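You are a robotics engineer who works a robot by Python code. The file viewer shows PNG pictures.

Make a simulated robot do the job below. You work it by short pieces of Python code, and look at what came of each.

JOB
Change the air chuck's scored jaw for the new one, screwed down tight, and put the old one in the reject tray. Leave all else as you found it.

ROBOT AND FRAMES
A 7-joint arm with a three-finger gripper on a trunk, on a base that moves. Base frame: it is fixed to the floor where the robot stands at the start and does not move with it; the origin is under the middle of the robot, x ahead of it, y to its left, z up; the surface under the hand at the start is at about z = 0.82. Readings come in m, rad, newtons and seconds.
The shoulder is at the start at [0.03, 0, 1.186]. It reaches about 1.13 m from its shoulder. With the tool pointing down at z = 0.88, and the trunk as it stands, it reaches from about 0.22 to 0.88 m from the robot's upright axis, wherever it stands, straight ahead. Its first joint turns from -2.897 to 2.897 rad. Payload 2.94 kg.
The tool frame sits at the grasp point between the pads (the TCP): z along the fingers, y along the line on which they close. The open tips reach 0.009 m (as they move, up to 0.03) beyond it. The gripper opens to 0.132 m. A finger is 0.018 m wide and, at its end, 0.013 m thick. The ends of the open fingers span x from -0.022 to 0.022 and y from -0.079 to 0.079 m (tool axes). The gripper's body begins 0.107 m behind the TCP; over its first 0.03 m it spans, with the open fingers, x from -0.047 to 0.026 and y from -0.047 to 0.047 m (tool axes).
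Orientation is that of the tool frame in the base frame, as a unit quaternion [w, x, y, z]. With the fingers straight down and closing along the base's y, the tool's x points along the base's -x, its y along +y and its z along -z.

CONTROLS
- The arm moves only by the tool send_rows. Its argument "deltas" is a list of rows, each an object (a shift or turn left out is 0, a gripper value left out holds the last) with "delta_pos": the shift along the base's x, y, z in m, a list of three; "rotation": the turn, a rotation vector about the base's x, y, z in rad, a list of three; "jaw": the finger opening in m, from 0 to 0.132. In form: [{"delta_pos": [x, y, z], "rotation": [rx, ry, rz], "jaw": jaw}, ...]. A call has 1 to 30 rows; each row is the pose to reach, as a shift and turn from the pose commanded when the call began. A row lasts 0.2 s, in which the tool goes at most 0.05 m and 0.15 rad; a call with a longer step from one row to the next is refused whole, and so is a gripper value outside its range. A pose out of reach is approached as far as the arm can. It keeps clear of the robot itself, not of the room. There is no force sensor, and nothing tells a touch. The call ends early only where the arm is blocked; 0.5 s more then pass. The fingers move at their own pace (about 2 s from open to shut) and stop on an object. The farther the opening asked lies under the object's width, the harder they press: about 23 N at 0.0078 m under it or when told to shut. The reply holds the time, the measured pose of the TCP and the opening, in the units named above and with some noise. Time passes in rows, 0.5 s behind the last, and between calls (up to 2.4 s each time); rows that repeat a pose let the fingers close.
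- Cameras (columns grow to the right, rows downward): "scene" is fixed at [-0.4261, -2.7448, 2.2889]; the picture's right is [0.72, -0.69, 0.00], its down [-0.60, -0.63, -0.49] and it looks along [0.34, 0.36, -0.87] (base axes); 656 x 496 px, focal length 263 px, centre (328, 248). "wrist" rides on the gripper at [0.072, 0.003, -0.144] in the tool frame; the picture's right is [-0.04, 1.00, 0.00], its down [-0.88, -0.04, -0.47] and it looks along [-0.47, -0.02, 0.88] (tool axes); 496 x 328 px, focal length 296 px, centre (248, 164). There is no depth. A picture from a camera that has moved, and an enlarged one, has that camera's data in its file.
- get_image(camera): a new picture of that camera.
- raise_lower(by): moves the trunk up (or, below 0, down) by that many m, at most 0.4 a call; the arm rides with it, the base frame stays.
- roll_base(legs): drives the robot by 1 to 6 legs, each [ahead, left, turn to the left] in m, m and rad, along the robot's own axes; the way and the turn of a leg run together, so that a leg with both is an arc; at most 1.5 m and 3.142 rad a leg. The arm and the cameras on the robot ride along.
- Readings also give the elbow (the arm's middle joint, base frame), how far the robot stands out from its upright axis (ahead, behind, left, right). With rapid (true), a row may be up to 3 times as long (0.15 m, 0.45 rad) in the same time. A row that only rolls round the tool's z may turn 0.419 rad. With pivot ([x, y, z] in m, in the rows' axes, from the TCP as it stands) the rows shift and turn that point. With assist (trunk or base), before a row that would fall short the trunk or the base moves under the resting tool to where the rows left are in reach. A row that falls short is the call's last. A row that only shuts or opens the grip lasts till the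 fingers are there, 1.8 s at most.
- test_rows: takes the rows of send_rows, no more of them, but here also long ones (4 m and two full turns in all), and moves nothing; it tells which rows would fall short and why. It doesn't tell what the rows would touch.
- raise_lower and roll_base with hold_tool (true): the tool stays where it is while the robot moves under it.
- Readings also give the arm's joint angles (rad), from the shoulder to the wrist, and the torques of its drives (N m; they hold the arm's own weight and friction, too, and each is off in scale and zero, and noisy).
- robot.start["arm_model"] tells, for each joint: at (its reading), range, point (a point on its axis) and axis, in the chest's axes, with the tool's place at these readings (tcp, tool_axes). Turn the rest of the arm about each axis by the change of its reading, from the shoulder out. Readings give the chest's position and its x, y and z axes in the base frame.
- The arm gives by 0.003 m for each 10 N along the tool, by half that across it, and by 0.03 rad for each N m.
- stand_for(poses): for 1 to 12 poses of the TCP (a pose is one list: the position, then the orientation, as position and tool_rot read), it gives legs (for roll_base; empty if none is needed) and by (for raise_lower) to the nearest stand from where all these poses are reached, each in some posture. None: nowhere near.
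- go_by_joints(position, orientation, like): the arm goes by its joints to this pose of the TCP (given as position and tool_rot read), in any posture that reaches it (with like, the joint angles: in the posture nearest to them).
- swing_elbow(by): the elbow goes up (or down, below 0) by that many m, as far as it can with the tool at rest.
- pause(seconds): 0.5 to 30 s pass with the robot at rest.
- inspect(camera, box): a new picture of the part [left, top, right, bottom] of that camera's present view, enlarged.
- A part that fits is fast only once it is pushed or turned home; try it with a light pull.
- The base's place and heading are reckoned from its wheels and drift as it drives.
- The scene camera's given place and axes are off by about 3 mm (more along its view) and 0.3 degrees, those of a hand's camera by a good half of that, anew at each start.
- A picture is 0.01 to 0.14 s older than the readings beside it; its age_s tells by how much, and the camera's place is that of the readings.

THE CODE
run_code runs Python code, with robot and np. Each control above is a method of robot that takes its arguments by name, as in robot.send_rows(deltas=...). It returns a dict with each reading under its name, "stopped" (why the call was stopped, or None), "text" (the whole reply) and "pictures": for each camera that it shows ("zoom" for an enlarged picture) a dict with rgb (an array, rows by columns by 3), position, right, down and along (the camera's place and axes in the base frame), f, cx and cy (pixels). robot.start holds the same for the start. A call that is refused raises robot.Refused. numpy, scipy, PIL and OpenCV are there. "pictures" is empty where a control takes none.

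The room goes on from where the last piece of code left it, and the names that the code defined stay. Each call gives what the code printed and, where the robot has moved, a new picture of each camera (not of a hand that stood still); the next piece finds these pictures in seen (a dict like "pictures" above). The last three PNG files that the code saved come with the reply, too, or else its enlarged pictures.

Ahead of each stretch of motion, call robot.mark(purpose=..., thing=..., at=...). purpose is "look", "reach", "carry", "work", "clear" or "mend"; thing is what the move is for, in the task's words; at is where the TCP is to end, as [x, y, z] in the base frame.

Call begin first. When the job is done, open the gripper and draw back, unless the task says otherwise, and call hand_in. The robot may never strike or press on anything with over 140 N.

Request:
begin()

```text
The code runs in /workdir/runs/start0.
time_s: 0.0
position: [0.4439, 0.2247, 1.0417]
tool_rot: [0.001, 0.0, 1.0, -0.002]
finger_gap: 0.1322
joint angles: [-0.499, 0.049, 0.452, 1.888, 0.0, 0.749, 0.497]
joint torques: [-1.13, -18.75, -19.94, -11.91, 0.08, -0.11, -0.01]
elbow: [0.1666, 0.0712, 1.583]
trunk travel left (down, up): [-0.25, 0.29]
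robot x, y, heading: [-0.0011, -0.0043, -0.003]
stands out: [0.51, 0.27, 0.315, 0.27]
chest position: [0.0033, 0.0019, 1.1853]
chest axes: [[1.0, 0.0, -0.0033], [0.0, 1.0, -0.0025], [0.0033, 0.0025, 1.0]]
at 0 s; pictures: scene, wrist
```

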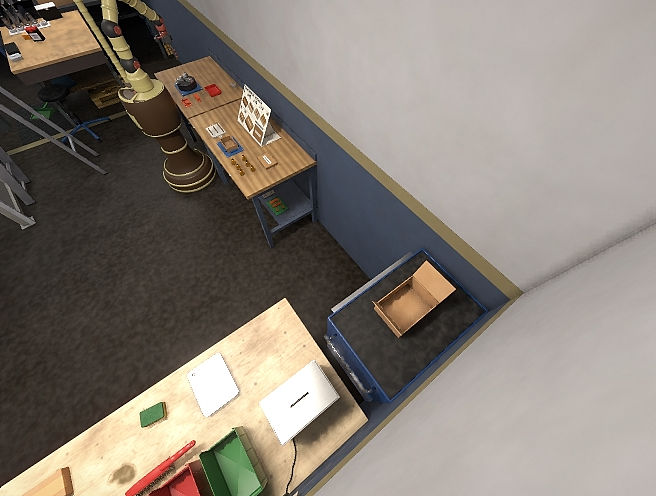

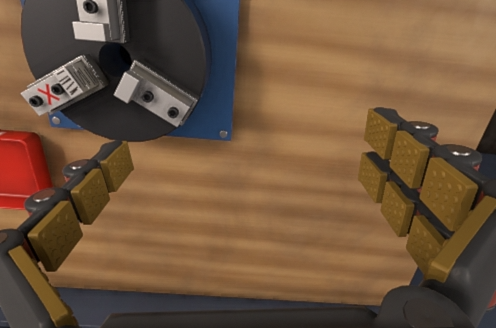

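```python
print(robot.start.keys())
for k,v in robot.start.items():
    if k not in('pictures','text'): print(k,v)
from PIL import Image
r=robot.inspect(camera='scene',box=[140,40,250,125])
print(r['text'])
r=robot.inspect(camera='scene',box=[190,75,320,200])
r=robot.inspect(camera='wrist',box=[0,0,248,164])
```

```text
dict_keys(['stopped', 'text', 'time_s', 'position', 'tool_rot', 'finger_gap', 'joint angles', 'joint torques', 'elbow', 'trunk travel left (down, up)', 'robot x, y, heading', 'stands out', 'chest position', 'chest axes', 'pictures', 'arm_model'])
stopped None
time_s 0.0
position [0.4439, 0.2247, 1.0417]
tool_rot [0.001, 0.0, 1.0, -0.002]
finger_gap 0.1322
joint angles [-0.499, 0.049, 0.452, 1.888, 0.0, 0.749, 0.497]
joint torques [-1.13, -18.75, -19.94, -11.91, 0.08, -0.11, -0.01]
elbow [0.1666, 0.0712, 1.583]
trunk travel left (down, up) [-0.25, 0.29]
robot x, y, heading [-0.0011, -0.0043, -0.003]
stands out [0.51, 0.27, 0.315, 0.27]
chest position [0.0033, 0.0019, 1.1853]
chest axes [[1.0, 0.0, -0.0033], [0.0, 1.0, -0.0025], [0.0033, 0.0025, 1.0]]
arm_model {'at': [-0.49829, 0.04957, 0.45187, 1.88932, 0.00017, 0.74805, 0.49812], 'range': [[-2.86234, 2.86234], [-1.46608, 2.05949], [-0.45379, 1.65806], [0.03491, 2.56563], [-2.86234, 2.86234], [-2.00713, 2.00713], [-3.00197, 3.00197]], 'point': [[0.0266, -0.0025, -0.1768], [0.026, -0.0029, 0.0012], [0.035, 0.0018, 0.2245], [0.1608, 0.0702, 0.4012], [0.2669, 0.1279, 0.3335], [0.4359, 0.22, 0.1291], [0.4363, 0.2203, 0.0591]], 'axis': [[0.0033, 0.0025, -1.0], [-0.4779, 0.8784, 0.0006], [-0.4779, 0.8784, 0.0006], [-0.4779, 0.8784, 0.0006], [0.6018, 0.3279, -0.7282], [-0.4778, 0.8785, 0.0007], [0.0058, 0.004, -1.0]], 'slides': [False, False, False, False, False, False, False], 'tcp': [0.4374, 0.221, -0.1389],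 'tool_axes': [[-1.0, 0.0, -0.0058], [0.0, 1.0, 0.004], [0.0058, 0.004, -1.0]]}
5.84 times; it has an f, cx and cy of its own
at 0 s; pictures: 002_zoom.png, 003_zoom.png, 004_zoom.png
```

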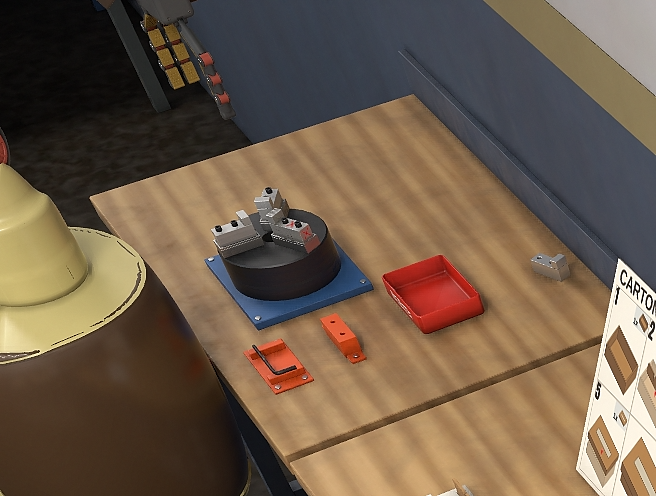

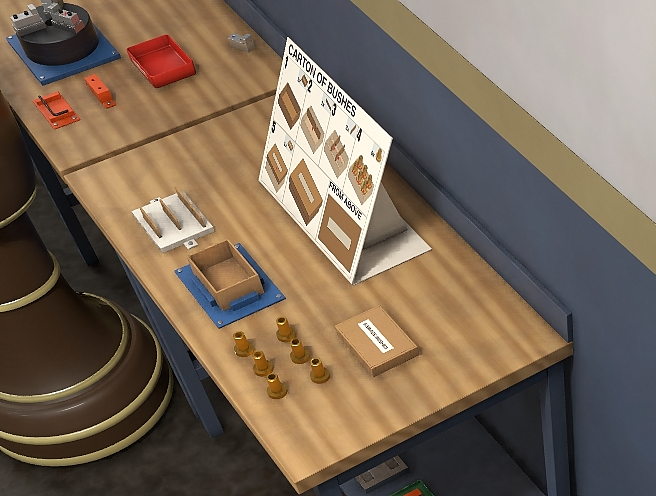

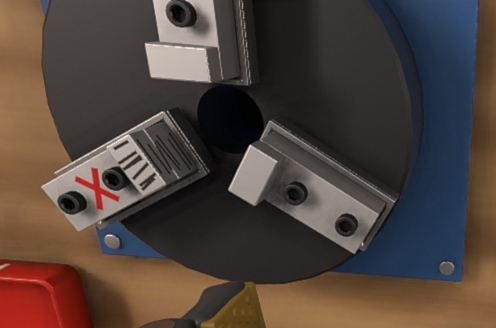

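```python
def show(pics,name):
    Image.fromarray(pics['rgb']).save(name)
Z={}
def zoom(cam,box,name=None):
    r=robot.inspect(camera=cam,box=box)
    p=r['pictures']['zoom']
    if name: Z[name]=p
    return p
p=zoom('scene',[170,66,210,96],'s_chuck')
print({k:v for k,v in p.items() if k!='rgb'})
zoom('scene',[176,88,208,112],'s_key')
zoom('scene',[200,76,244,109],'s_tray')
print({k:v for k,v in robot.start['pictures']['wrist'].items() if k!='rgb'})
```

```text
{'position': array([-0.4261, -2.7448,  2.2889]), 'right': array([ 0.722 , -0.6919,  0.    ]), 'down': array([-0.6015, -0.6277, -0.4942]), 'along': array([ 0.3419,  0.3568, -0.8693]), 'f': 4208.7, 'cx': 2536.0, 'cy': 2920.0, 'age_s': 0.039}
{'position': array([0.3707, 0.2294, 1.1845]), 'right': array([ 0.0441,  0.9991, -0.002 ]), 'down': array([ 0.8784, -0.0379,  0.4765]), 'along': array([ 0.476 , -0.0228, -0.8792]), 'f': 296.2, 'cx': 248.0, 'cy': 164.0, 'age_s': 0.035}
at 0 s; pictures: 005_zoom.png, 006_zoom.png, 007_zoom.png
```

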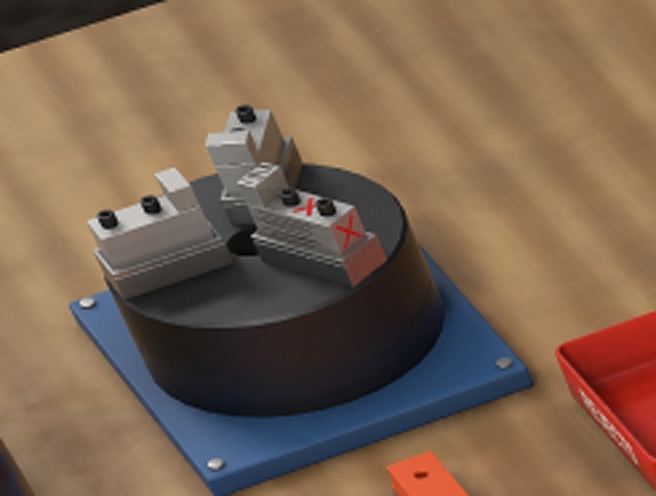

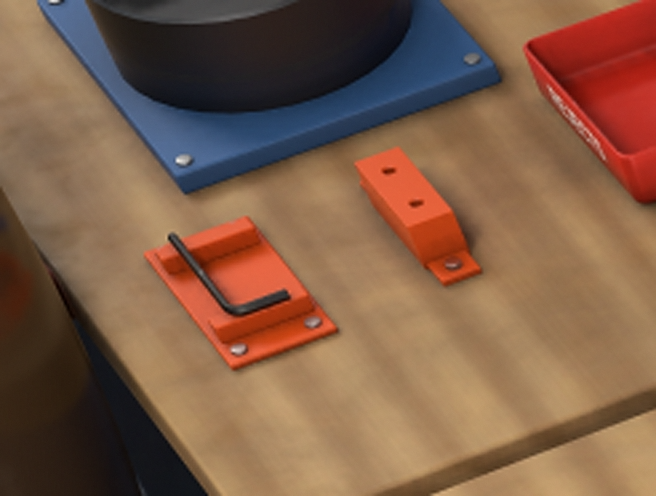

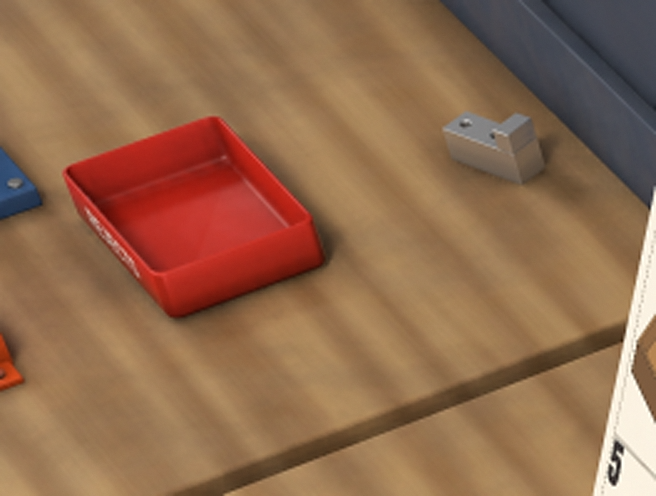

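```python
import numpy as np
from scipy.spatial.transform import Rotation as Rot
np.set_printoptions(precision=4,suppress=True,linewidth=160)
def ray(p,u,v):
    d=np.array(p['along'])+np.array(p['right'])*(u-p['cx'])/p['f']+np.array(p['down'])*(v-p['cy'])/p['f']
    return np.array(p['position']),d/np.linalg.norm(d)
def onz(p,u,v,z):
    o,d=ray(p,u,v); return o+d*(z-o[2])/d[2]
def tri(obs):
    A=np.zeros((3,3));b=np.zeros(3)
    for p,u,v in obs:
        o,d=ray(p,u,v);M=np.eye(3)-np.outer(d,d);A+=M;b+=M@o
    X=np.linalg.solve(A,b)
    return X,[round(float(np.linalg.norm(np.cross(X-ray(p,u,v)[0],ray(p,u,v)[1]))),5) for p,u,v in obs]
def proj(p,X):
    d=np.array(X)-p['position'];z=d@p['along']
    return np.array([p['cx']+p['f']*(d@p['right'])/z,p['cy']+p['f']*(d@p['down'])/z])
zoom('wrist',[15,45,115,125],'w0_old')
zoom('wrist',[105,50,205,135],'w0_j2')
zoom('scene',[224,77,241,90],'s_new')
```

```text
at 0 s; pictures: 008_zoom.png, 009_zoom.png, 010_zoom.png
```

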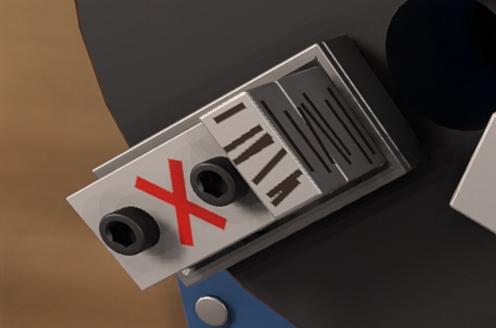

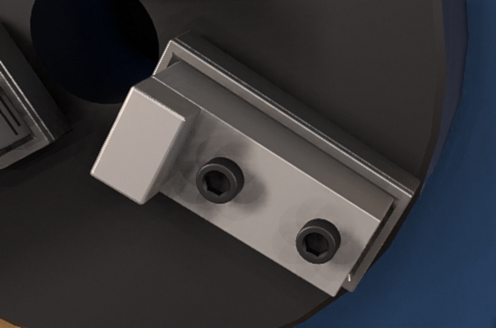

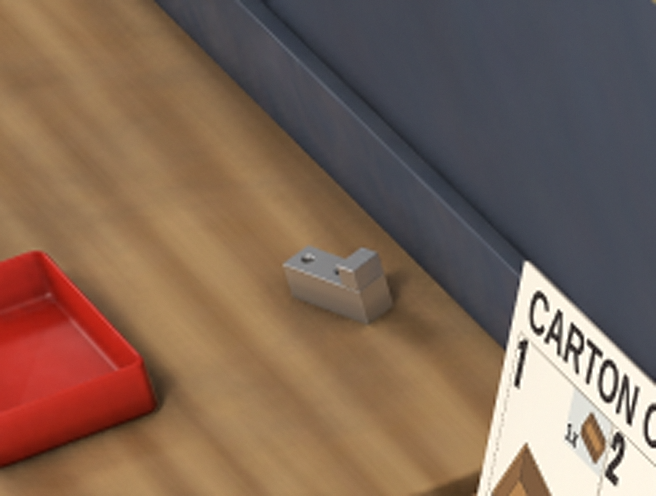

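```python
print('old outer',tri([(Z['w0_old'],122,233),(Z['s_chuck'],326,203)]))
print('old inner',tri([(Z['w0_old'],211,184),(Z['s_chuck'],290,193)]))
print('j2 outer',tri([(Z['w0_j2'],318,244),(Z['s_chuck'],245,110)]))
w0=robot.start['pictures']['wrist']
print('bolt ++',tri([(w0,224,134),(Z['s_chuck'],1,1)]))
print('bolt +-',tri([(w0,56,121),(Z['s_chuck'],504,362)]))
for n,(u,v) in dict(keytip=(172,236),keybend=(234,312),keyshort=(289,294)).items():
    print(n,onz(Z['s_key'],u,v,0.84))
for n,(u,v) in dict(h1=(389,171),h2=(416,203)).items():
    print(n,onz(Z['s_key'],u,v,0.85))
for n,(u,v) in dict(t1=(65,170),t2=(215,117),t3=(312,217),t4=(162,276)).items():
    print(n,onz(Z['s_tray'],u,v,0.85))
for n,(u,v) in dict(a=(283,265),b=(308,247),h1=(307,258),h2=(339,271),bot=(368,323),bot2=(392,305),bot3=(293,298)).items():
    print(n,onz(Z['s_new'],u,v,0.85),onz(Z['s_new'],u,v,0.82))
```

```text
old outer (array([0.4402, 0.0363, 0.9286]), [0.00144, 0.00144])
old inner (array([0.4302, 0.0597, 0.9292]), [0.0012, 0.0012])
j2 outer (array([0.4553, 0.1579, 0.9302]), [0.00133, 0.00133])
bolt ++ (array([0.4022, 0.2153, 1.0126]), [0.03669, 0.03669])
bolt +- (array([ 0.4877, -0.013 ,  0.8394]), [0.00046, 0.00046])
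keytip [ 0.2666 -0.0546  0.84  ]
keybend [ 0.2557 -0.1468  0.84  ]
keyshort [ 0.2873 -0.1531  0.84  ]
h1 [ 0.3858 -0.1024  0.85  ]
h2 [ 0.3807 -0.142   0.85  ]
t1 [ 0.5125 -0.0422  0.85  ]
t2 [ 0.6154 -0.0561  0.85  ]
t3 [ 0.5989 -0.1984  0.85  ]
t4 [ 0.4949 -0.1888  0.85  ]
a [ 0.7148 -0.1717  0.85  ] [ 0.7386 -0.1181  0.82  ]
b [ 0.7367 -0.1657  0.85  ] [ 0.7609 -0.1119  0.82  ]
h1 [ 0.7296 -0.1754  0.85  ] [ 0.7536 -0.1218  0.82  ]
h2 [ 0.7357 -0.2008  0.85  ] [ 0.7599 -0.1477  0.82  ]
bot [ 0.717  -0.2597  0.85  ] [ 0.7409 -0.2079  0.82  ]
bot2 [ 0.7383 -0.2537  0.85  ] [ 0.7625 -0.2017  0.82  ]
bot3 [ 0.6993 -0.206   0.85  ] [ 0.7228 -0.1531  0.82  ]
at 0 s; pictures: none, as the robot has not moved
```

```python
zoom('scene',[135,5,195,65],'s_grip')
zoom('scene',[180,96,198,110],'s_key2')
zoom('scene',[60,0,260,200],'s_robot')
```

```text
at 0 s; pictures: 011_zoom.png, 012_zoom.png, 013_zoom.png
```

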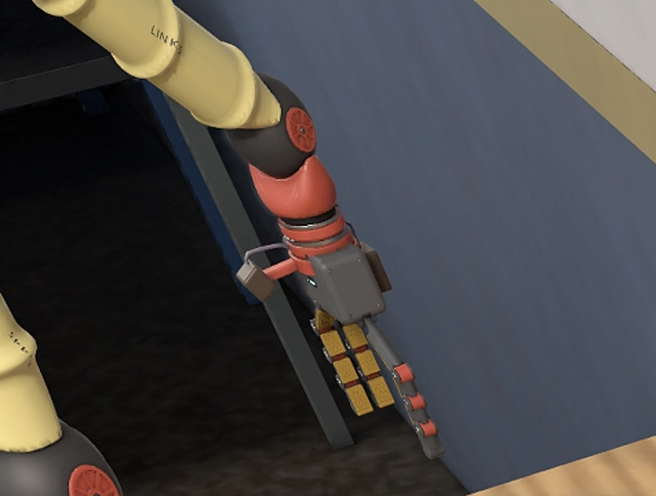

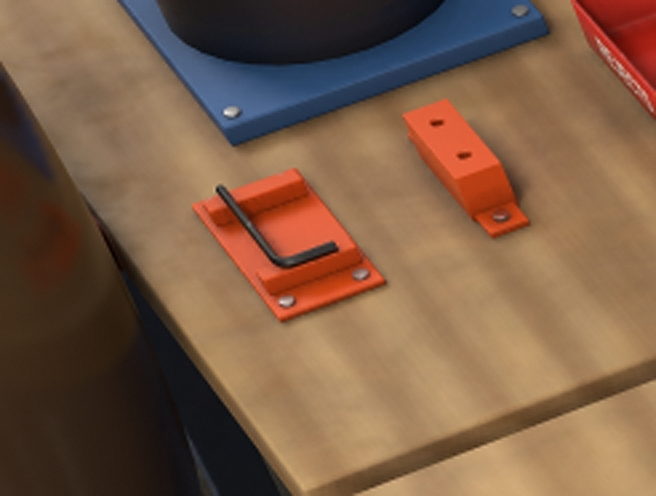

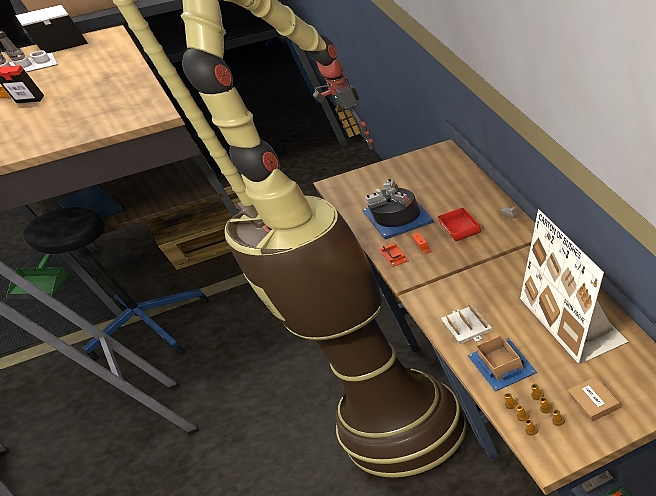

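```python
zoom('wrist',[330,90,496,260],'w0_f2')
zoom('wrist',[0,125,170,285],'w0_f1')
zoom('wrist',[60,0,150,60],'w0_j3')
```

```text
at 0 s; pictures: 014_zoom.png, 015_zoom.png, 016_zoom.png
```

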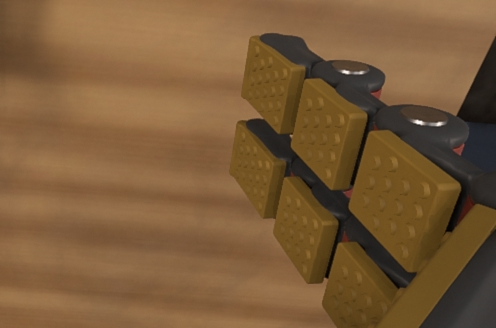

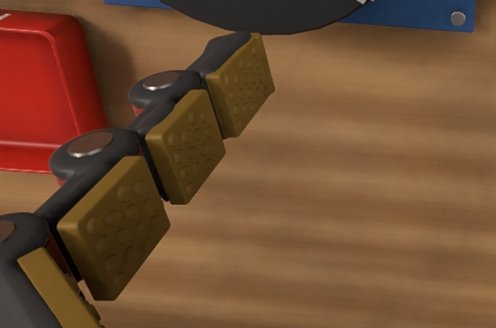

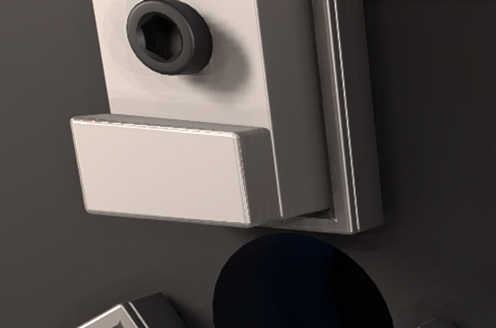

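```python
def q2R(q): return Rot.from_quat([q[1],q[2],q[3],q[0]]).as_matrix()
def R2q(R):
    q=Rot.from_matrix(R).as_quat(); return [q[3],q[0],q[1],q[2]]
S=robot.start
R0=q2R(S['tool_rot']);P0=np.array(S['position'])
CAMP=R0.T@(w0['position']-P0); CAMR=R0.T@np.array([w0['right'],w0['down'],w0['along']]).T
print(CAMP,CAMR)
def toolray(p,u,v):
    d=CAMR@np.array([(u-p['cx'])/p['f'],(v-p['cy'])/p['f'],1]);return CAMP,d
def tool_on(p,u,v,ax,val):
    o,d=toolray(p,u,v);return o+d*(val-o[ax])/d[ax]
for n,(u,v) in dict(tipnear=(250,39),tipfar=(240,88),basenear=(290,70),basefar=(279,134),f2tipnear=(238,123),f2tipfar=(229,170),mid_t=(304,80),mid_b=(353,117)).items():
    print(n,tool_on(Z['w0_f2'],u,v,1,0.066))
for n,(u,v) in dict(tipnear=(261,35),tipfar=(275,90),basenear=(221,76),basefar=(238,137)).items():
    print(n,tool_on(Z['w0_f1'],u,v,1,-0.066))
# jaw 2 geometry
for z in (0.923,):
    a=[onz(Z['w0_j2'],u,v,z) for u,v in [(381,221),(334,297),(200,108)]]
    print(a,np.linalg.norm(a[0]-a[1]),np.linalg.norm(a[0]-a[2]))
print([onz(Z['w0_j2'],u,v,0.929) for u,v in [(217,183),(318,244)]])
for z in (0.933,0.936,0.939):
    print(z,[onz(Z['w0_j2'],u,v,z)[:2] for u,v in [(133,84),(186,118),(141,205),(91,174)]])
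AM=S['arm_model']
def fk(q,chestp=None,chestR=None,all=False):
    R=np.eye(3);t=np.zeros(3);pts=[]
    for i in range(7):
        ax=np.array(AM['axis'][i]);ax=ax/np.linalg.norm(ax);pt=np.array(AM['point'][i])
        pts.append(R@pt+t)
        Ri=Rot.from_rotvec(ax*(q[i]-AM['at'][i])).as_matrix()
        t=t+R@(pt-Ri@pt);R=R@Ri
    p=R@np.array(AM['tcp'])+t;Rt=R@np.array(AM['tool_axes']).T
    if chestp is not None:
        C=np.array(chestR).T;p=C@p+chestp;Rt=C@Rt;pts=[C@x+chestp for x in pts]
    return (p,Rt,pts) if all else (p,Rt)
print(fk(S['joint angles'],S['chest position'],S['chest axes']))
r=robot.test_rows(deltas=[{'delta_pos':[-0.1,-0.25,0.0],'rotation':[0,0,1.2]},{'delta_pos':[-0.183,-0.32,-0.1],'rotation':[0,0,1.46]},{'delta_pos':[-0.183,-0.32,-0.18],'rotation':[0,0,1.46]}])
print(r['text'])
```

```text
[ 0.0729  0.0041 -0.143 ] [[-0.0441 -0.8794 -0.4742]
 [ 0.9991 -0.0398 -0.0193]
 [-0.0019 -0.4746  0.8802]]
tipnear [0.0208 0.066  0.0085]
tipfar [0.0055 0.066  0.0102]
basenear [ 0.0216  0.066  -0.0172]
basefar [ 0.0051  0.066  -0.0179]
f2tipnear [-0.0046  0.066   0.0078]
f2tipfar [-0.0216  0.066   0.0091]
mid_t [ 0.022   0.066  -0.0244]
mid_b [ 0.0229  0.066  -0.0451]
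tipnear [ 0.0081 -0.066   0.0087]
tipfar [-0.009  -0.066   0.0086]
basenear [ 0.0091 -0.066  -0.0169]
basefar [-0.0076 -0.066  -0.0176]
[array([0.4513, 0.172 , 0.923 ]), array([0.4698, 0.1579, 0.923 ]), array([0.4235, 0.1349, 0.923 ])] 0.023263136585524077 0.046374298761849904
[array([0.439 , 0.1373, 0.929 ]), array([0.4543, 0.1579, 0.929 ])]
0.933 [array([0.4158, 0.1252]), array([0.4234, 0.135 ]), array([0.4422, 0.1206]), array([0.4347, 0.1112])]
0.936 [array([0.4153, 0.1265]), array([0.4228, 0.1361]), array([0.4413, 0.1219]), array([0.4339, 0.1126])]
0.939 [array([0.4147, 0.1277]), array([0.4222, 0.1373]), array([0.4405, 0.1232]), array([0.4332, 0.114 ])]
(array([0.4405, 0.2231, 1.045 ]), array([[-1.    , -0.0019,  0.0033],
       [-0.002 ,  1.    ,  0.0018],
       [-0.0033,  0.0018, -1.    ]]))
every row is in reach
at 0 s; pictures: scene, wrist
```

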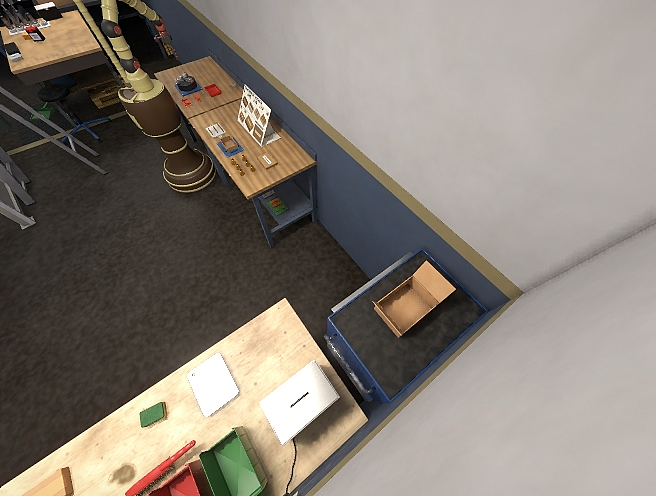

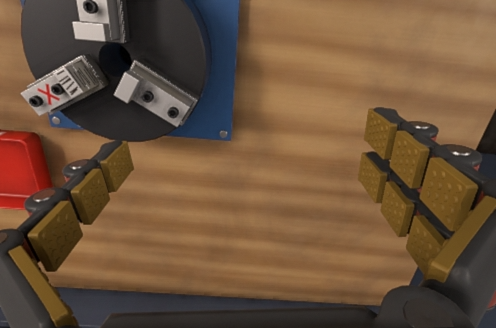

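```python
L=[robot.get_image(camera='wrist') for i in range(12)]
print(L[0].keys())
print(L[0]['text'])
A=np.array([l['pictures']['wrist']['position'] for l in L]);print(A.mean(0),A.std(0))
A=np.array([l['pictures']['wrist']['along'] for l in L]);print(A.mean(0),A.std(0))
for k in ('position','tool_rot','joint torques','finger_gap','joint angles'):
    if k in L[0]:
        A=np.array([l[k] for l in L]);print(k,A.mean(0),A.std(0))
```

```text
dict_keys(['stopped', 'text', 'taken', 'pictures'])
taken
[0.3707 0.2294 1.1845] [0. 0. 0.]
[ 0.476  -0.0228 -0.8792] [0. 0. 0.]
at 0 s; pictures: none, as the robot has not moved
```

```python
from scipy.spatial.transform import Slerp
def Rz(a): return Rot.from_rotvec([0,0,a]).as_matrix()
def Rv(v): return Rot.from_rotvec(v).as_matrix()
def Rdown(psi_deg): return Rz(np.radians(psi_deg))@np.diag([1.,-1,-1])
C={'p':P0.copy(),'R':Rdown(180),'jaw':0.132}
LOG=[]
def send(poses,rapid=False,quiet=False):
    """poses: list of (p,R,jaw) absolute, in the commanded frame"""
    r=None
    for i in range(0,len(poses),30):
        ch=poses[i:i+30]
        rows=[{'delta_pos':[float(x) for x in p-C['p']],'rotation':[float(x) for x in Rot.from_matrix(R@C['R'].T).as_rotvec()],'jaw':float(j)} for p,R,j in ch]
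        r=robot.send_rows(deltas=rows,**({'rapid':True} if rapid else {}))
        C['p'],C['R'],C['jaw']=np.array(ch[-1][0]).copy(),ch[-1][1].copy(),ch[-1][2]
        LOG.append((C['p'].copy(),C['R'].copy(),{k:v for k,v in r.items() if k!='pictures'}))
        C['r']=r
        if r['stopped']:
            print('STOPPED',r['stopped']);print(r['text']);raise RuntimeError('stopped')
    if not quiet: rep(r)
    return r
def rep(r):
    e=Rot.from_matrix(q2R(r['tool_rot'])@C['R'].T).as_rotvec()
    print('t',r['time_s'],'pos',r['position'],'err mm',np.round((np.array(r['position'])-C['p'])*1000,2),'rot err deg',np.round(np.degrees(e),2),'gap',r['finger_gap'])
    print('   q',r['joint angles'],'tau',r['joint torques'])
def path(wps,v=0.04,w=0.13,start=None,ease=True):
    """wps: list of (p,R,jaw); one flowing path with eased ends"""
    pts=[start or (C['p'],C['R'],C['jaw'])]+[(np.array(p,float),R,j) for p,R,j in wps]
    seg=[max(np.linalg.norm(b[0]-a[0])/v,Rot.from_matrix(b[1]@a[1].T).magnitude()/w,1e-6) for a,b in zip(pts,pts[1:])]
    cum=np.r_[0,np.cumsum(seg)];T=cum[-1]
    n=int(np.ceil(T))+(1 if ease and T>1.5 else 0)
    wts=np.ones(n)
    if ease and T>1.5: wts[0]=wts[-1]=0.5
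    s=np.cumsum(wts)/wts.sum()*T
    out=[]
    for x in s:
        k=min(np.searchsorted(cum,x-1e-9)-1,len(seg)-1);k=max(k,0);f=min((x-cum[k])/seg[k],1)
        a,b=pts[k],pts[k+1]
        out.append((a[0]+f*(b[0]-a[0]),Rv(Rot.from_matrix(b[1]@a[1].T).as_rotvec()*f)@a[1],b[2]))
    return out
def go(p=None,R=None,jaw=None,v=0.04,w=0.13,**k):
    return send(path([(C['p'] if p is None else p,C['R'] if R is None else R,C['jaw'] if jaw is None else jaw)],v,w),**k)
robot.mark(purpose='reach',thing='hex key',at=[0.261,-0.095,0.86])
r=send(path([([0.40,0.08,1.04],Rdown(215),0.03),([0.33,-0.09,1.0],Rdown(263),0.03)]))
Z['w1']=r['pictures']['wrist']
print({k:v for k,v in Z['w1'].items() if k!='rgb'})
```

```text
t 3.8 pos [0.3297, -0.09, 1.0003] err mm [-0.3 -0.   0.3] rot err deg [0.1  0.24 0.03] gap 0.0302
   q [0.291, -0.232, 0.565, 2.264, 0.0, 0.546, -1.744] tau [-1.38, -9.0, -15.15, -9.93, -0.05, 0.05, 0.04]
Traceback (most recent call last):
  File "code9", line 44, in <module>
    Z['w1']=r['pictures']['wrist']
            ~~~~~~~~~~~~~^^^^^^^^^
KeyError: 'wrist'
at 4 s; pictures: scene, wrist
```

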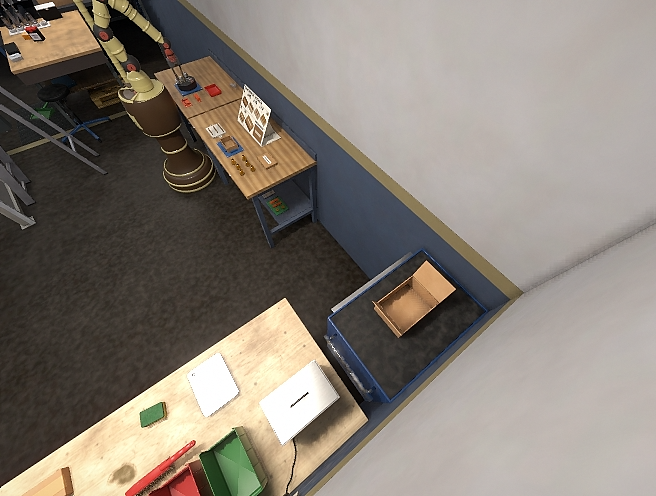

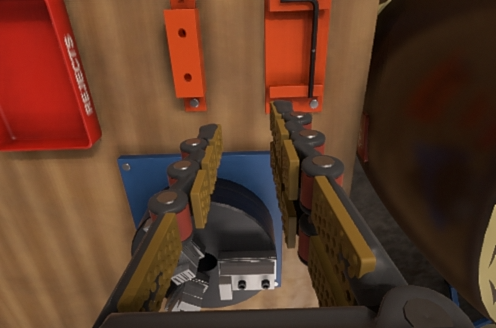

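```python
Z['w1']=seen['wrist']
print({k:v for k,v in Z['w1'].items() if k!='rgb'})
zoom('wrist',[215,0,385,115],'w1_key')
zoom('wrist',[105,0,275,115],'w1_blk')
zoom('wrist',[180,90,330,190],'w1_fing')
```

```text
{'position': array([ 0.3177, -0.1605,  1.1438]), 'right': array([-0.9867,  0.1623,  0.0031]), 'down': array([0.1442, 0.8676, 0.4759]), 'along': array([ 0.0746,  0.47  , -0.8795]), 'f': 296.2, 'cx': 248.0, 'cy': 164.0, 'age_s': 0.037}
at 4 s; pictures: 033_zoom.png, 034_zoom.png, 035_zoom.png
```

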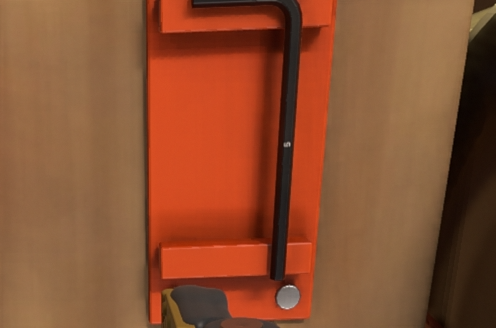

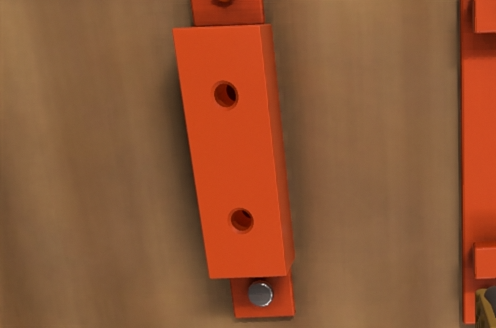

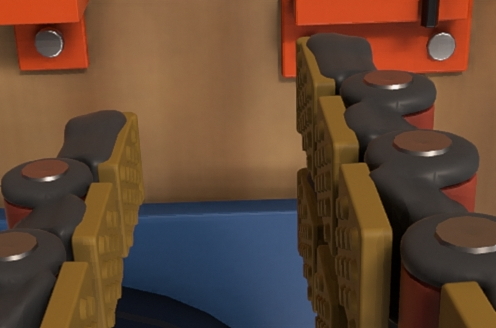

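```python
print('tip',tri([(Z['w1_key'],277,277),(Z['s_key'],172,235)]))
print('short',tri([(Z['w1_key'],193,1),(Z['s_key'],289,294)]))
print('h1',tri([(Z['w1_blk'],241,219),(Z['s_key'],389,171)]))
print('h2',tri([(Z['w1_blk'],226,94),(Z['s_key'],416,203)]))
print('bolt',tri([(Z['w1_blk'],222,-5),(Z['s_key'],452,264)]))
for n,(u,v) in dict(pair=(298,38)).items(): print(n,tool_on(Z['w1_fing'],u,v,0,0.0215),tool_on(Z['w1_fing'],u,v,1,0.015))
for n,(u,v) in dict(single=(137,114)).items(): print(n,tool_on(Z['w1_fing'],u,v,0,0.0085),tool_on(Z['w1_fing'],u,v,1,-0.015))
zoom('wrist',[270,0,335,43],'w1_key2')
zoom('wrist',[280,65,345,115],'w1_key3')
zoom('wrist',[155,20,220,90],'w1_blk2')
```

```text
tip (array([ 0.2659, -0.0665,  0.8459]), [0.0021, 0.0021])
short (array([ 0.2868, -0.158 ,  0.8425]), [0.00084, 0.00084])
h1 (array([ 0.384 , -0.1089,  0.8536]), [0.00016, 0.00016])
h2 (array([ 0.379 , -0.1472,  0.8529]), [8e-05, 8e-05])
bolt (array([ 0.3765, -0.1747,  0.8301]), [0.00069, 0.00069])
pair [0.0215 0.0154 0.0295] [0.0234 0.015  0.023 ]
single [ 0.0085 -0.0149  0.0288] [ 0.0082 -0.015   0.0297]
at 4 s; pictures: 036_zoom.png, 037_zoom.png, 038_zoom.png
```

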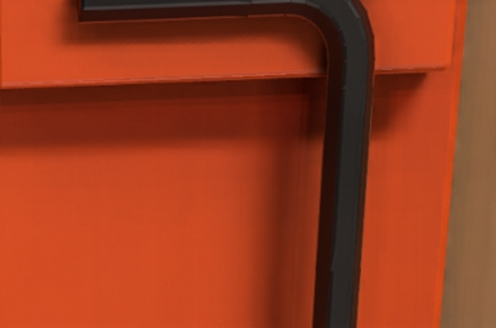

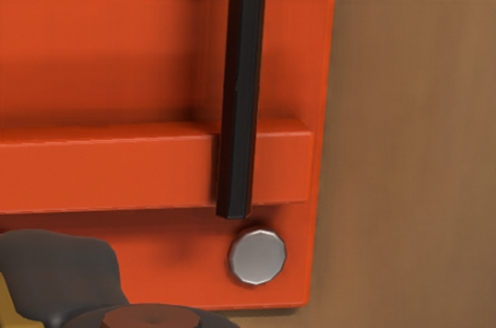

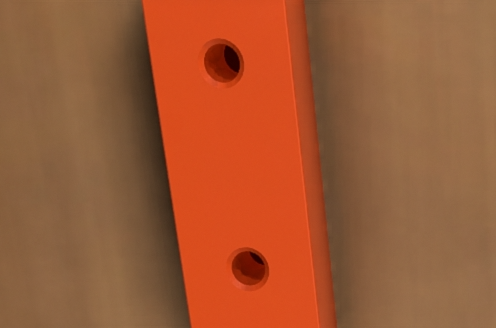

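```python
a=onz(Z['w1_key'],294,30,0.843);b=onz(Z['w1_key'],277.5,270,0.843);print(a,b,np.degrees(np.arctan2(*(a-b)[[1,0]])))
s1=onz(Z['w1_key2'],80,7,0.843);s2=onz(Z['w1_key2'],280,0,0.843);print(s1,s2)
kd=(a-b)/np.linalg.norm(a-b)
bend=a+kd*((s2-a)@kd);print('corner',bend,'long',np.linalg.norm(bend-onz(Z['w1_key'],277,279,0.843)),'short',np.linalg.norm(s1-bend))
psiK=np.degrees(np.arctan2(kd[1],kd[0]))%360
def Rroll(psi,deg): return Rdown(psi)@Rv([np.radians(deg),0,0])   # roll about tool x
Rk=Rroll(psiK,12);print(Rk)
g=bend-kd*0.050
pg=g-Rk[:,2]*0.0235
print(pg)
pre=pg-Rk[:,2]*0.035
def test(poses):
    rows=[{'delta_pos':[float(x) for x in p-C['p']],'rotation':[float(x) for x in Rot.from_matrix(R@C['R'].T).as_rotvec()]} for p,R in poses]
    print(robot.test_rows(deltas=rows)['text'])
test([(pre,Rk),(pg,Rk)])
```

```text
[ 0.257  -0.1451  0.843 ] [ 0.267  -0.0691  0.843 ] -97.5055146668265
[ 0.2879 -0.1579  0.843 ] [ 0.2648 -0.1548  0.843 ]
corner [ 0.2559 -0.1536  0.843 ] long 0.08854668865284973 short 0.03231811849565442
[[-0.1306 -0.9698  0.2061]
 [-0.9914  0.1278 -0.0272]
 [ 0.     -0.2079 -0.9781]]
[ 0.2576 -0.1034  0.866 ]
every row is in reach
at 4 s; pictures: scene, wrist
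```

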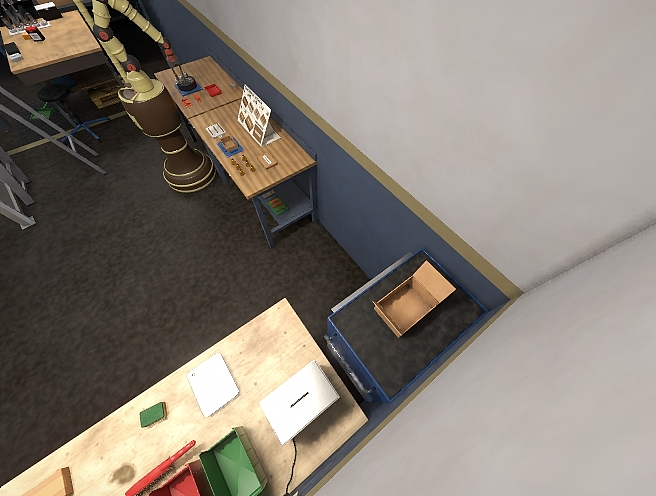

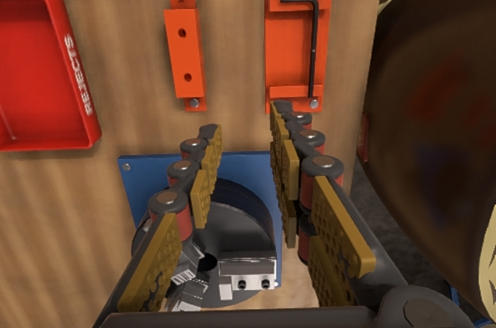

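```python
r=go(pre,Rk,0.02,v=0.03)
Z['w2']=robot.get_image(camera='wrist')['pictures']['wrist']
zoom('wrist',[170,0,320,100],'w2_key')
zoom('wrist',[170,70,320,170],'w2_key2')
```

```text
t 5.4 pos [0.2493, -0.1, 0.9017] err mm [-1.05  2.44  1.48] rot err deg [-0.05 -0.03  0.17] gap 0.02
   q [0.522, -0.621, 1.093, 2.323, 0.483, 0.175, -2.435] tau [-1.5, -3.94, -15.11, -7.61, -0.08, -0.41, -0.06]
at 5 s; pictures: scene, wrist, 043_zoom.png, 044_zoom.png
```

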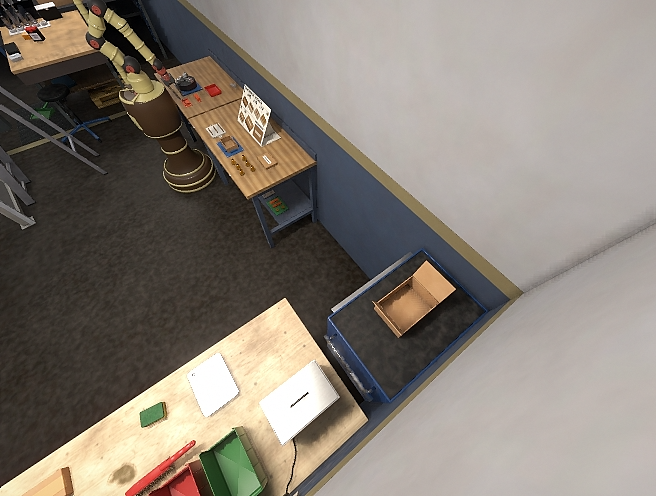

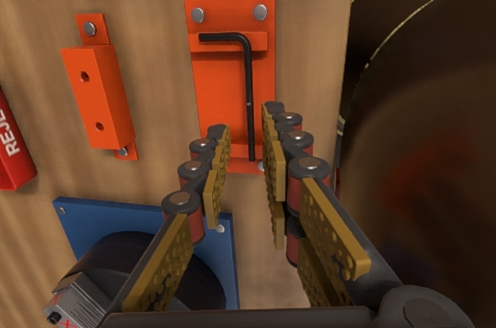

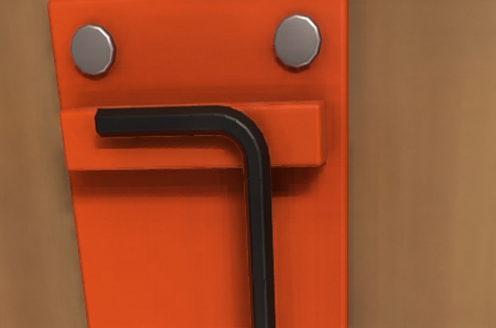

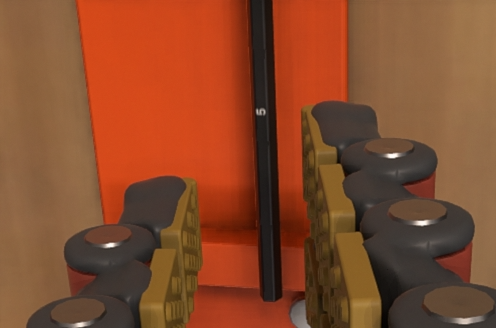

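```python
print({k:v for k,v in Z['w2'].items() if k!='rgb'})
print({k:v for k,v in seen['wrist'].items() if k!='rgb'})
print('5',tri([(Z['w1_key'],287,144),(Z['w2_key2'],261,112)]))
print('tip',tri([(Z['w1_key3'],234,217),(Z['w2_key2'],271,301)]))
print('h1',tri([(Z['w1_blk'],241,219),(Z['w2'],99.3,126.5)]))
print('h2',tri([(Z['w1_blk'],226,94),(Z['w2'],85,76.5)]))
print('rib corner',tri([(Z['w1_key2'],428,70),(Z['w2_key'],322,164)]))
print('plate corner',tri([(Z['w1_key3'],306,306),(Z['w2'],268,172)]))
print('5 +scene',tri([(Z['w1_key3'],234,217),(Z['w2_key2'],271,301),(Z['s_key'],172,235)]))
zoom('wrist',[30,5,170,165],'w2_blk')
zoom('wrist',[0,240,130,328],'w2_jaw')
```

```text
{'position': array([ 0.2068, -0.1675,  1.0417]), 'right': array([-0.9637,  0.1663, -0.2086]), 'down': array([0.0499, 0.8806, 0.4713]), 'along': array([ 0.2621,  0.4439, -0.8569]), 'f': 296.2, 'cx': 248.0, 'cy': 164.0, 'age_s': 0.04}
{'position': array([ 0.2068, -0.1675,  1.0417]), 'right': array([-0.9637,  0.1663, -0.2086]), 'down': array([0.0499, 0.8806, 0.4713]), 'along': array([ 0.2621,  0.4439, -0.8569]), 'f': 296.2, 'cx': 248.0, 'cy': 164.0, 'age_s': 0.04}
5 (array([ 0.2601, -0.1104,  0.8375]), [3e-05, 3e-05])
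tip (array([ 0.266 , -0.0632,  0.8363]), [0.00022, 0.00022])
h1 (array([ 0.3861, -0.1073,  0.8449]), [0.00011, 0.00011])
h2 (array([ 0.3807, -0.1468,  0.8446]), [5e-05, 5e-05])
rib corner (array([ 0.2438, -0.1436,  0.8246]), [8e-05, 8e-05])
plate corner (array([ 0.2551, -0.0466,  0.8297]), [0.00249, 0.00249])
5 +scene (array([ 0.2651, -0.0659,  0.8448]), [0.00236, 0.00186, 0.00181])
at 5 s; pictures: 046_zoom.png, 047_zoom.png
```

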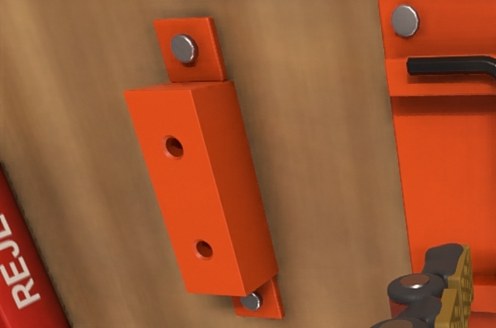

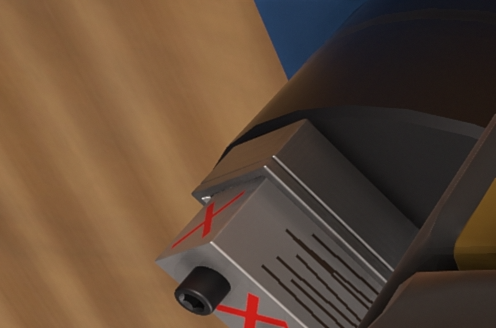

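```python
print('rib corner',tri([(Z['w1_key2'],447,66),(Z['w2_key'],322,164)]))
print('rib corner L',tri([(Z['w1_key2'],2,88),(Z['w2_key'],67,169)]))
print('short tip',tri([(Z['w1_key2'],80,8),(Z['w2_key'],97,123)]))
print('tab bolt',tri([(Z['w1_blk'],260,293),(Z['w2_blk'],251,300)]))
print('tab corner',tri([(Z['w1_blk'],236,317),(Z['w2_blk'],237,316)]))
for n,a,b in [('c--',(174,28),(126,91)),('c+-',(260,25),(191,89)),('c-+',(208,277),(188,294)),('c++',(285,276),(241,295))]:
    print(n,tri([(Z['w1_blk'],*a),(Z['w2_blk'],*b)]))
print('old outer screw',tri([(Z['w0_old'],122,233),(Z['w2_jaw'],195,299)]))
print('old corner',tri([(Z['w0_old'],66,198),(Z['w2_jaw'],213,242)]),tri([(Z['w0_old'],141,290),(Z['w2_jaw'],156,262)]))
for n,p,uv in [('a','w2_key',(260,200)),('b','w2_key2',(271,298)),('s1','w2_key',(97,123)),('s2','w2_key',(215,120))]:
    print(n,onz(Z[p],*uv,0.835))
```

```text
rib corner (array([ 0.2428, -0.1441,  0.8302]), [6e-05, 6e-05])
rib corner L (array([ 0.2974, -0.151 ,  0.8333]), [0.00036, 0.00036])
short tip (array([ 0.2873, -0.1585,  0.8358]), [0.00086, 0.00086])
tab bolt (array([ 0.3907, -0.0753,  0.8248]), [0.00012, 0.00012])
tab corner (array([ 0.4027, -0.0671,  0.8233]), [9e-05, 9e-05])
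c-- (array([ 0.3919, -0.1679,  0.8439]), [0.0, 0.0])
c+- (array([ 0.365 , -0.1645,  0.8442]), [0.00021, 0.00021])
c-+ (array([ 0.403 , -0.0889,  0.8446]), [0.00052, 0.00052])
c++ (array([ 0.3754, -0.0866,  0.8471]), [0.00062, 0.00062])
old outer screw (array([0.4398, 0.0333, 0.9235]), [0.00031, 0.00031])
old corner (array([0.4327, 0.0201, 0.9181]), [0.00057, 0.00057]) (array([0.4542, 0.029 , 0.9186]), [0.00062, 0.00062])
a [ 0.2559 -0.1396  0.835 ]
b [ 0.2662 -0.0631  0.835 ]
s1 [ 0.2876 -0.1594  0.835 ]
s2 [ 0.2625 -0.1561  0.835 ]
at 5 s; pictures: none, as the robot has not moved
```

```python
a=np.array([0.2559,-0.1396,0.835]);b=np.array([0.2662,-0.0631,0.835]);kd=(a-b)/np.linalg.norm(a-b)
s2=np.array([0.2625,-0.1561,0.835]);bend=a+kd*((s2-a)@kd);psiK=np.degrees(np.arctan2(kd[1],kd[0]))%360
KEY0=dict(bend=bend.copy(),kd=kd.copy(),psi=psiK)
print(bend,psiK,(onz(Z['w1_key3'],236,125,0.8325)-bend)@kd)
Rk=Rroll(psiK,5)
g=bend-kd*0.050; pg=g-Rk[:,2]*0.021
robot.mark(purpose='reach',thing='hex key',at=pg.tolist())
r=send(path([(pg-Rk[:,2]*0.015,Rk,0.016),(pg,Rk,0.016)],v=0.010))
zoom('wrist',[170,40,320,140],'w3_key')
```

```text
[ 0.2538 -0.1549  0.835 ] 262.33178106251114 -0.07861135232120513
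t 6.9 pos [0.259, -0.1052, 0.8575] err mm [ 0.31 -0.06  1.58] rot err deg [0.02 0.13 0.04] gap 0.016
   q [0.464, -0.267, 1.016, 2.238, 0.361, 0.079, -2.26] tau [-1.74, -8.26, -15.03, -4.48, -0.16, -0.27, 0.07]
at 7 s; pictures: scene, wrist, 049_zoom.png
```

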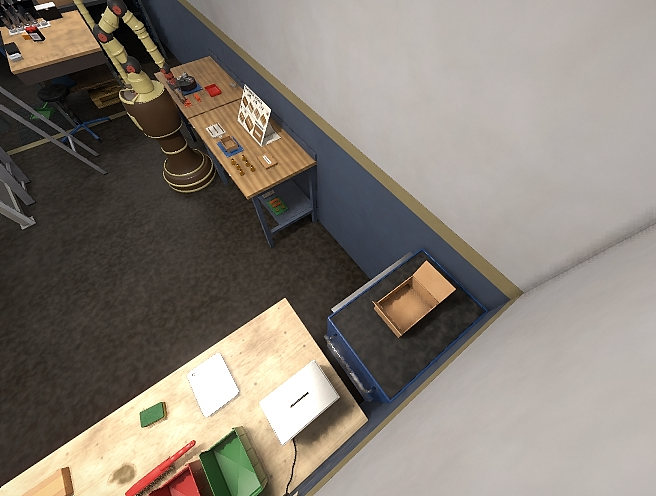

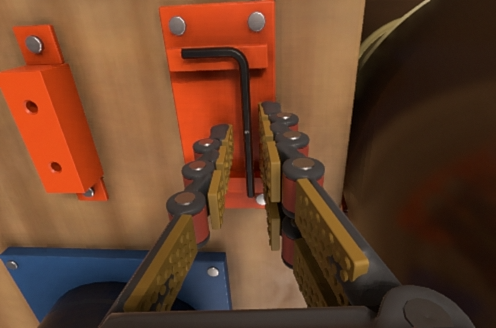

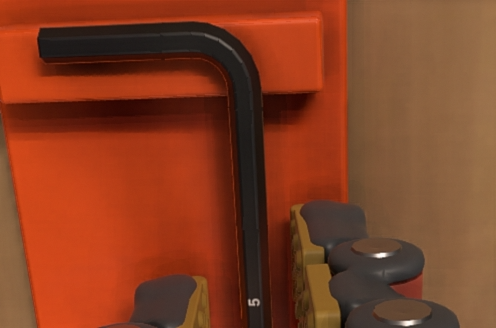

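```python
X,e=tri([(Z['w1_key'],287,144),(Z['w2_key2'],261,112),(Z['w3_key'],254,302)]);print(X,e)
def totool(X,r=None):
    r=r or C['r'];return q2R(r['tool_rot']).T@(np.array(X)-np.array(r['position']))
print(totool(X),totool(bend), C['r']['chest position'],C['r']['trunk travel left (down, up)'])
Z['w3']=seen['wrist']
for n,uv in dict(h1=(55.5,167),h2=(31,106)).items(): print(n,onz(Z['w3'],*uv,0.845))
r=send([(C['p'],C['R'],0.0)])
zoom('wrist',[170,40,320,140],'w4_key')
```

```text
[ 0.2602 -0.1105  0.838 ] [9e-05, 0.00023, 0.00026]
[ 0.005  -0.0002  0.0195] [0.05   0.0004 0.0225] [0.0023, 0.0007, 1.1736] [-0.24, 0.3]
h1 [ 0.3865 -0.1068  0.845 ]
h2 [ 0.381 -0.147  0.845]
t 7.9 pos [0.2586, -0.105, 0.8572] err mm [-0.09  0.14  1.28] rot err deg [ 0.11  0.2  -0.04] gap 0.0061
   q [0.463, -0.264, 1.012, 2.239, 0.361, 0.077, -2.258] tau [-1.18, -9.4, -14.64, -5.36, -0.05, -0.07, -0.05]
at 8 s; pictures: scene, wrist, 052_zoom.png
```

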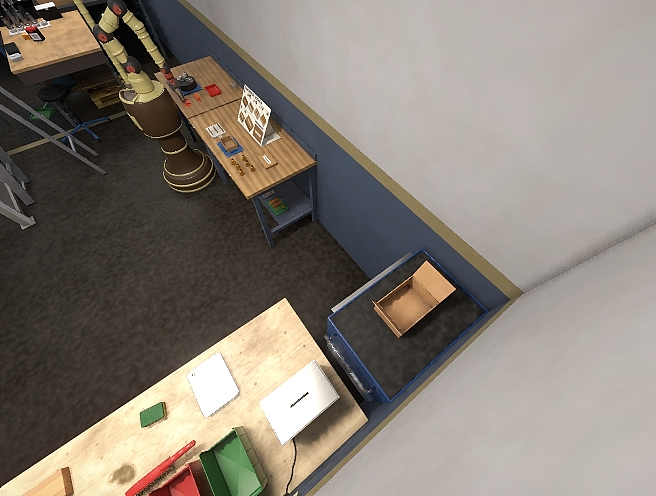

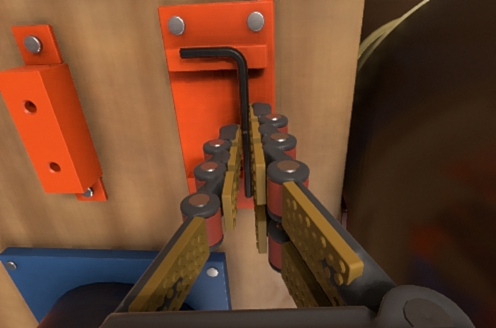

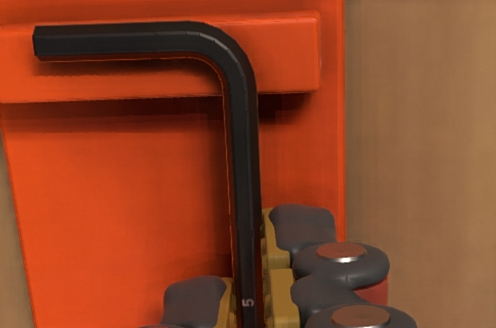

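```python
nrm=np.array([kd[1],-kd[0],0.]);print(nrm)   # face normal (toward the robot)
face=np.array([0.3738,-0.099,0.828])
KP=np.array([0.050,0,0.022])   # corner of the L in the tool frame
def pose_for(corner,R,kp=None): return np.array(corner)-R@(KP if kp is None else kp)
R35=Rroll(psiK,-35)
c1=face+nrm*0.040+np.array([0,0,0.034])
robot.mark(purpose='carry',thing='hex key',at=pose_for(c1,R35).tolist())
r=send(path([(C['p']+[0,0,0.03],Rk,0),(pose_for(bend+[0.03,0.02,0.045],Rroll(psiK,-12)),Rroll(psiK,-12),0),(pose_for(c1,R35),R35,0)],v=0.02))
zoom('wrist',[170,25,320,125],'w5_key')
zoom('scene',[172,85,202,108],'s5')
```

```text
[-0.9911  0.1334  0.    ]
t 11.0 pos [0.3544, -0.0463, 0.8791] err mm [ 1.06 -0.51 -0.92] rot err deg [-0.02  0.23  0.28] gap 0.0061
   q [0.14, 0.508, 0.377, 1.936, -0.007, 0.93, -1.576] tau [-1.3, -23.8, -16.46, -5.79, -0.09, 1.6, -0.02]
at 11 s; pictures: scene, wrist, 055_zoom.png, 056_zoom.png
```

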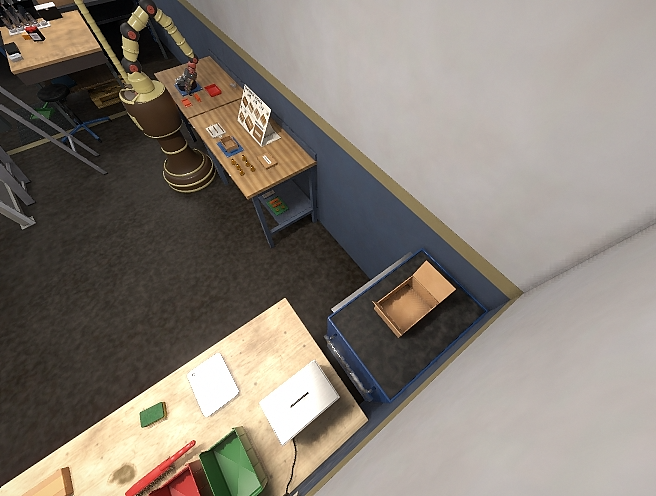

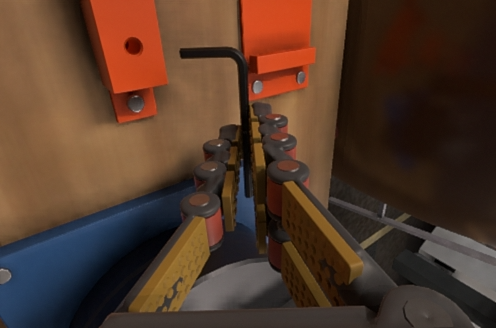

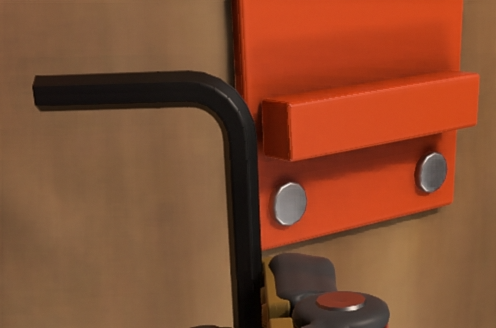

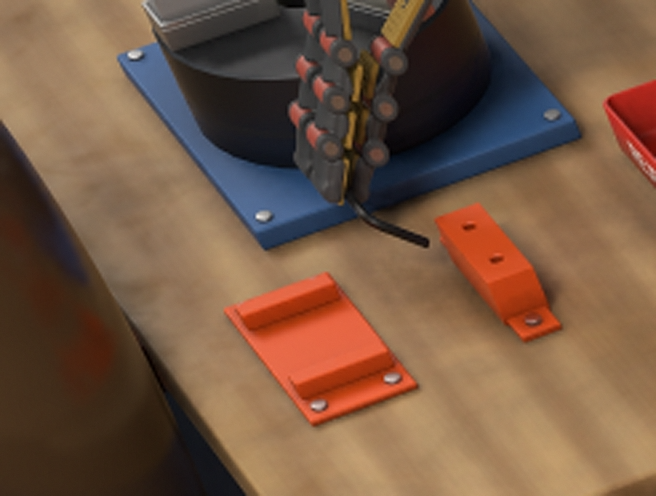

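```python
Z['w5']=seen['wrist']
zoom('wrist',[70,0,220,130],'w5_blk')
zoom('wrist',[170,25,260,85],'w5_k2')
print(tool_on(Z['w5_key'],35,93,0,0.050),tool_on(Z['w4_key'],35,42,0,0.050))
```

```text
[ 0.05   -0.0353  0.0358] [ 0.05   -0.0358  0.0381]
at 11 s; pictures: 058_zoom.png, 059_zoom.png
```

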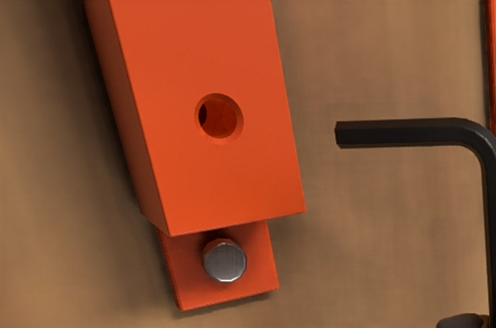

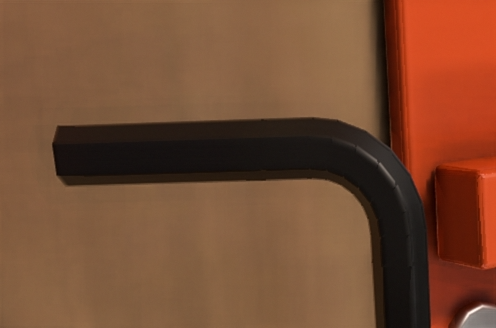

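```python
print('c++',tri([(Z['w1_blk'],285,276),(Z['w2_blk'],241,295),(Z['w5_blk'],305,211)]))
print('c-+',tri([(Z['w1_blk'],208,277),(Z['w2_blk'],188,294),(Z['w5_blk'],168,237)]))
print('h1',tri([(Z['w1_blk'],241,219),(Z['w2_blk'],204,249),(Z['w5_blk'],219,119)]))
e1=onz(Z['w5_blk'],305,211,0.845);e2=onz(Z['w5_blk'],271,0,0.845);print(e1,e2,(e1-face)@nrm,(e2-face)@nrm)
print(tool_on(Z['w5_key'],35,93,2,0.025),tool_on(Z['w5_key'],243,200,2,0.022),tool_on(Z['w5_key'],247,300,2,0.022))
```

```text
c++ (array([ 0.375 , -0.0868,  0.8479]), [0.00068, 0.00063, 0.00017])
c-+ (array([ 0.402 , -0.0895,  0.846 ]), [0.00076, 0.00065, 0.0004])
h1 (array([ 0.3854, -0.1075,  0.8458]), [0.00051, 0.00027, 0.00031])
[ 0.3739 -0.0861  0.845 ] [ 0.3685 -0.1246  0.845 ] 0.0016288253529243367 0.0018034550290274734
[ 0.0514 -0.033   0.025 ] [0.0332 0.0002 0.022 ] [ 0.0155 -0.      0.022 ]
at 11 s; pictures: none, as the robot has not moved
```

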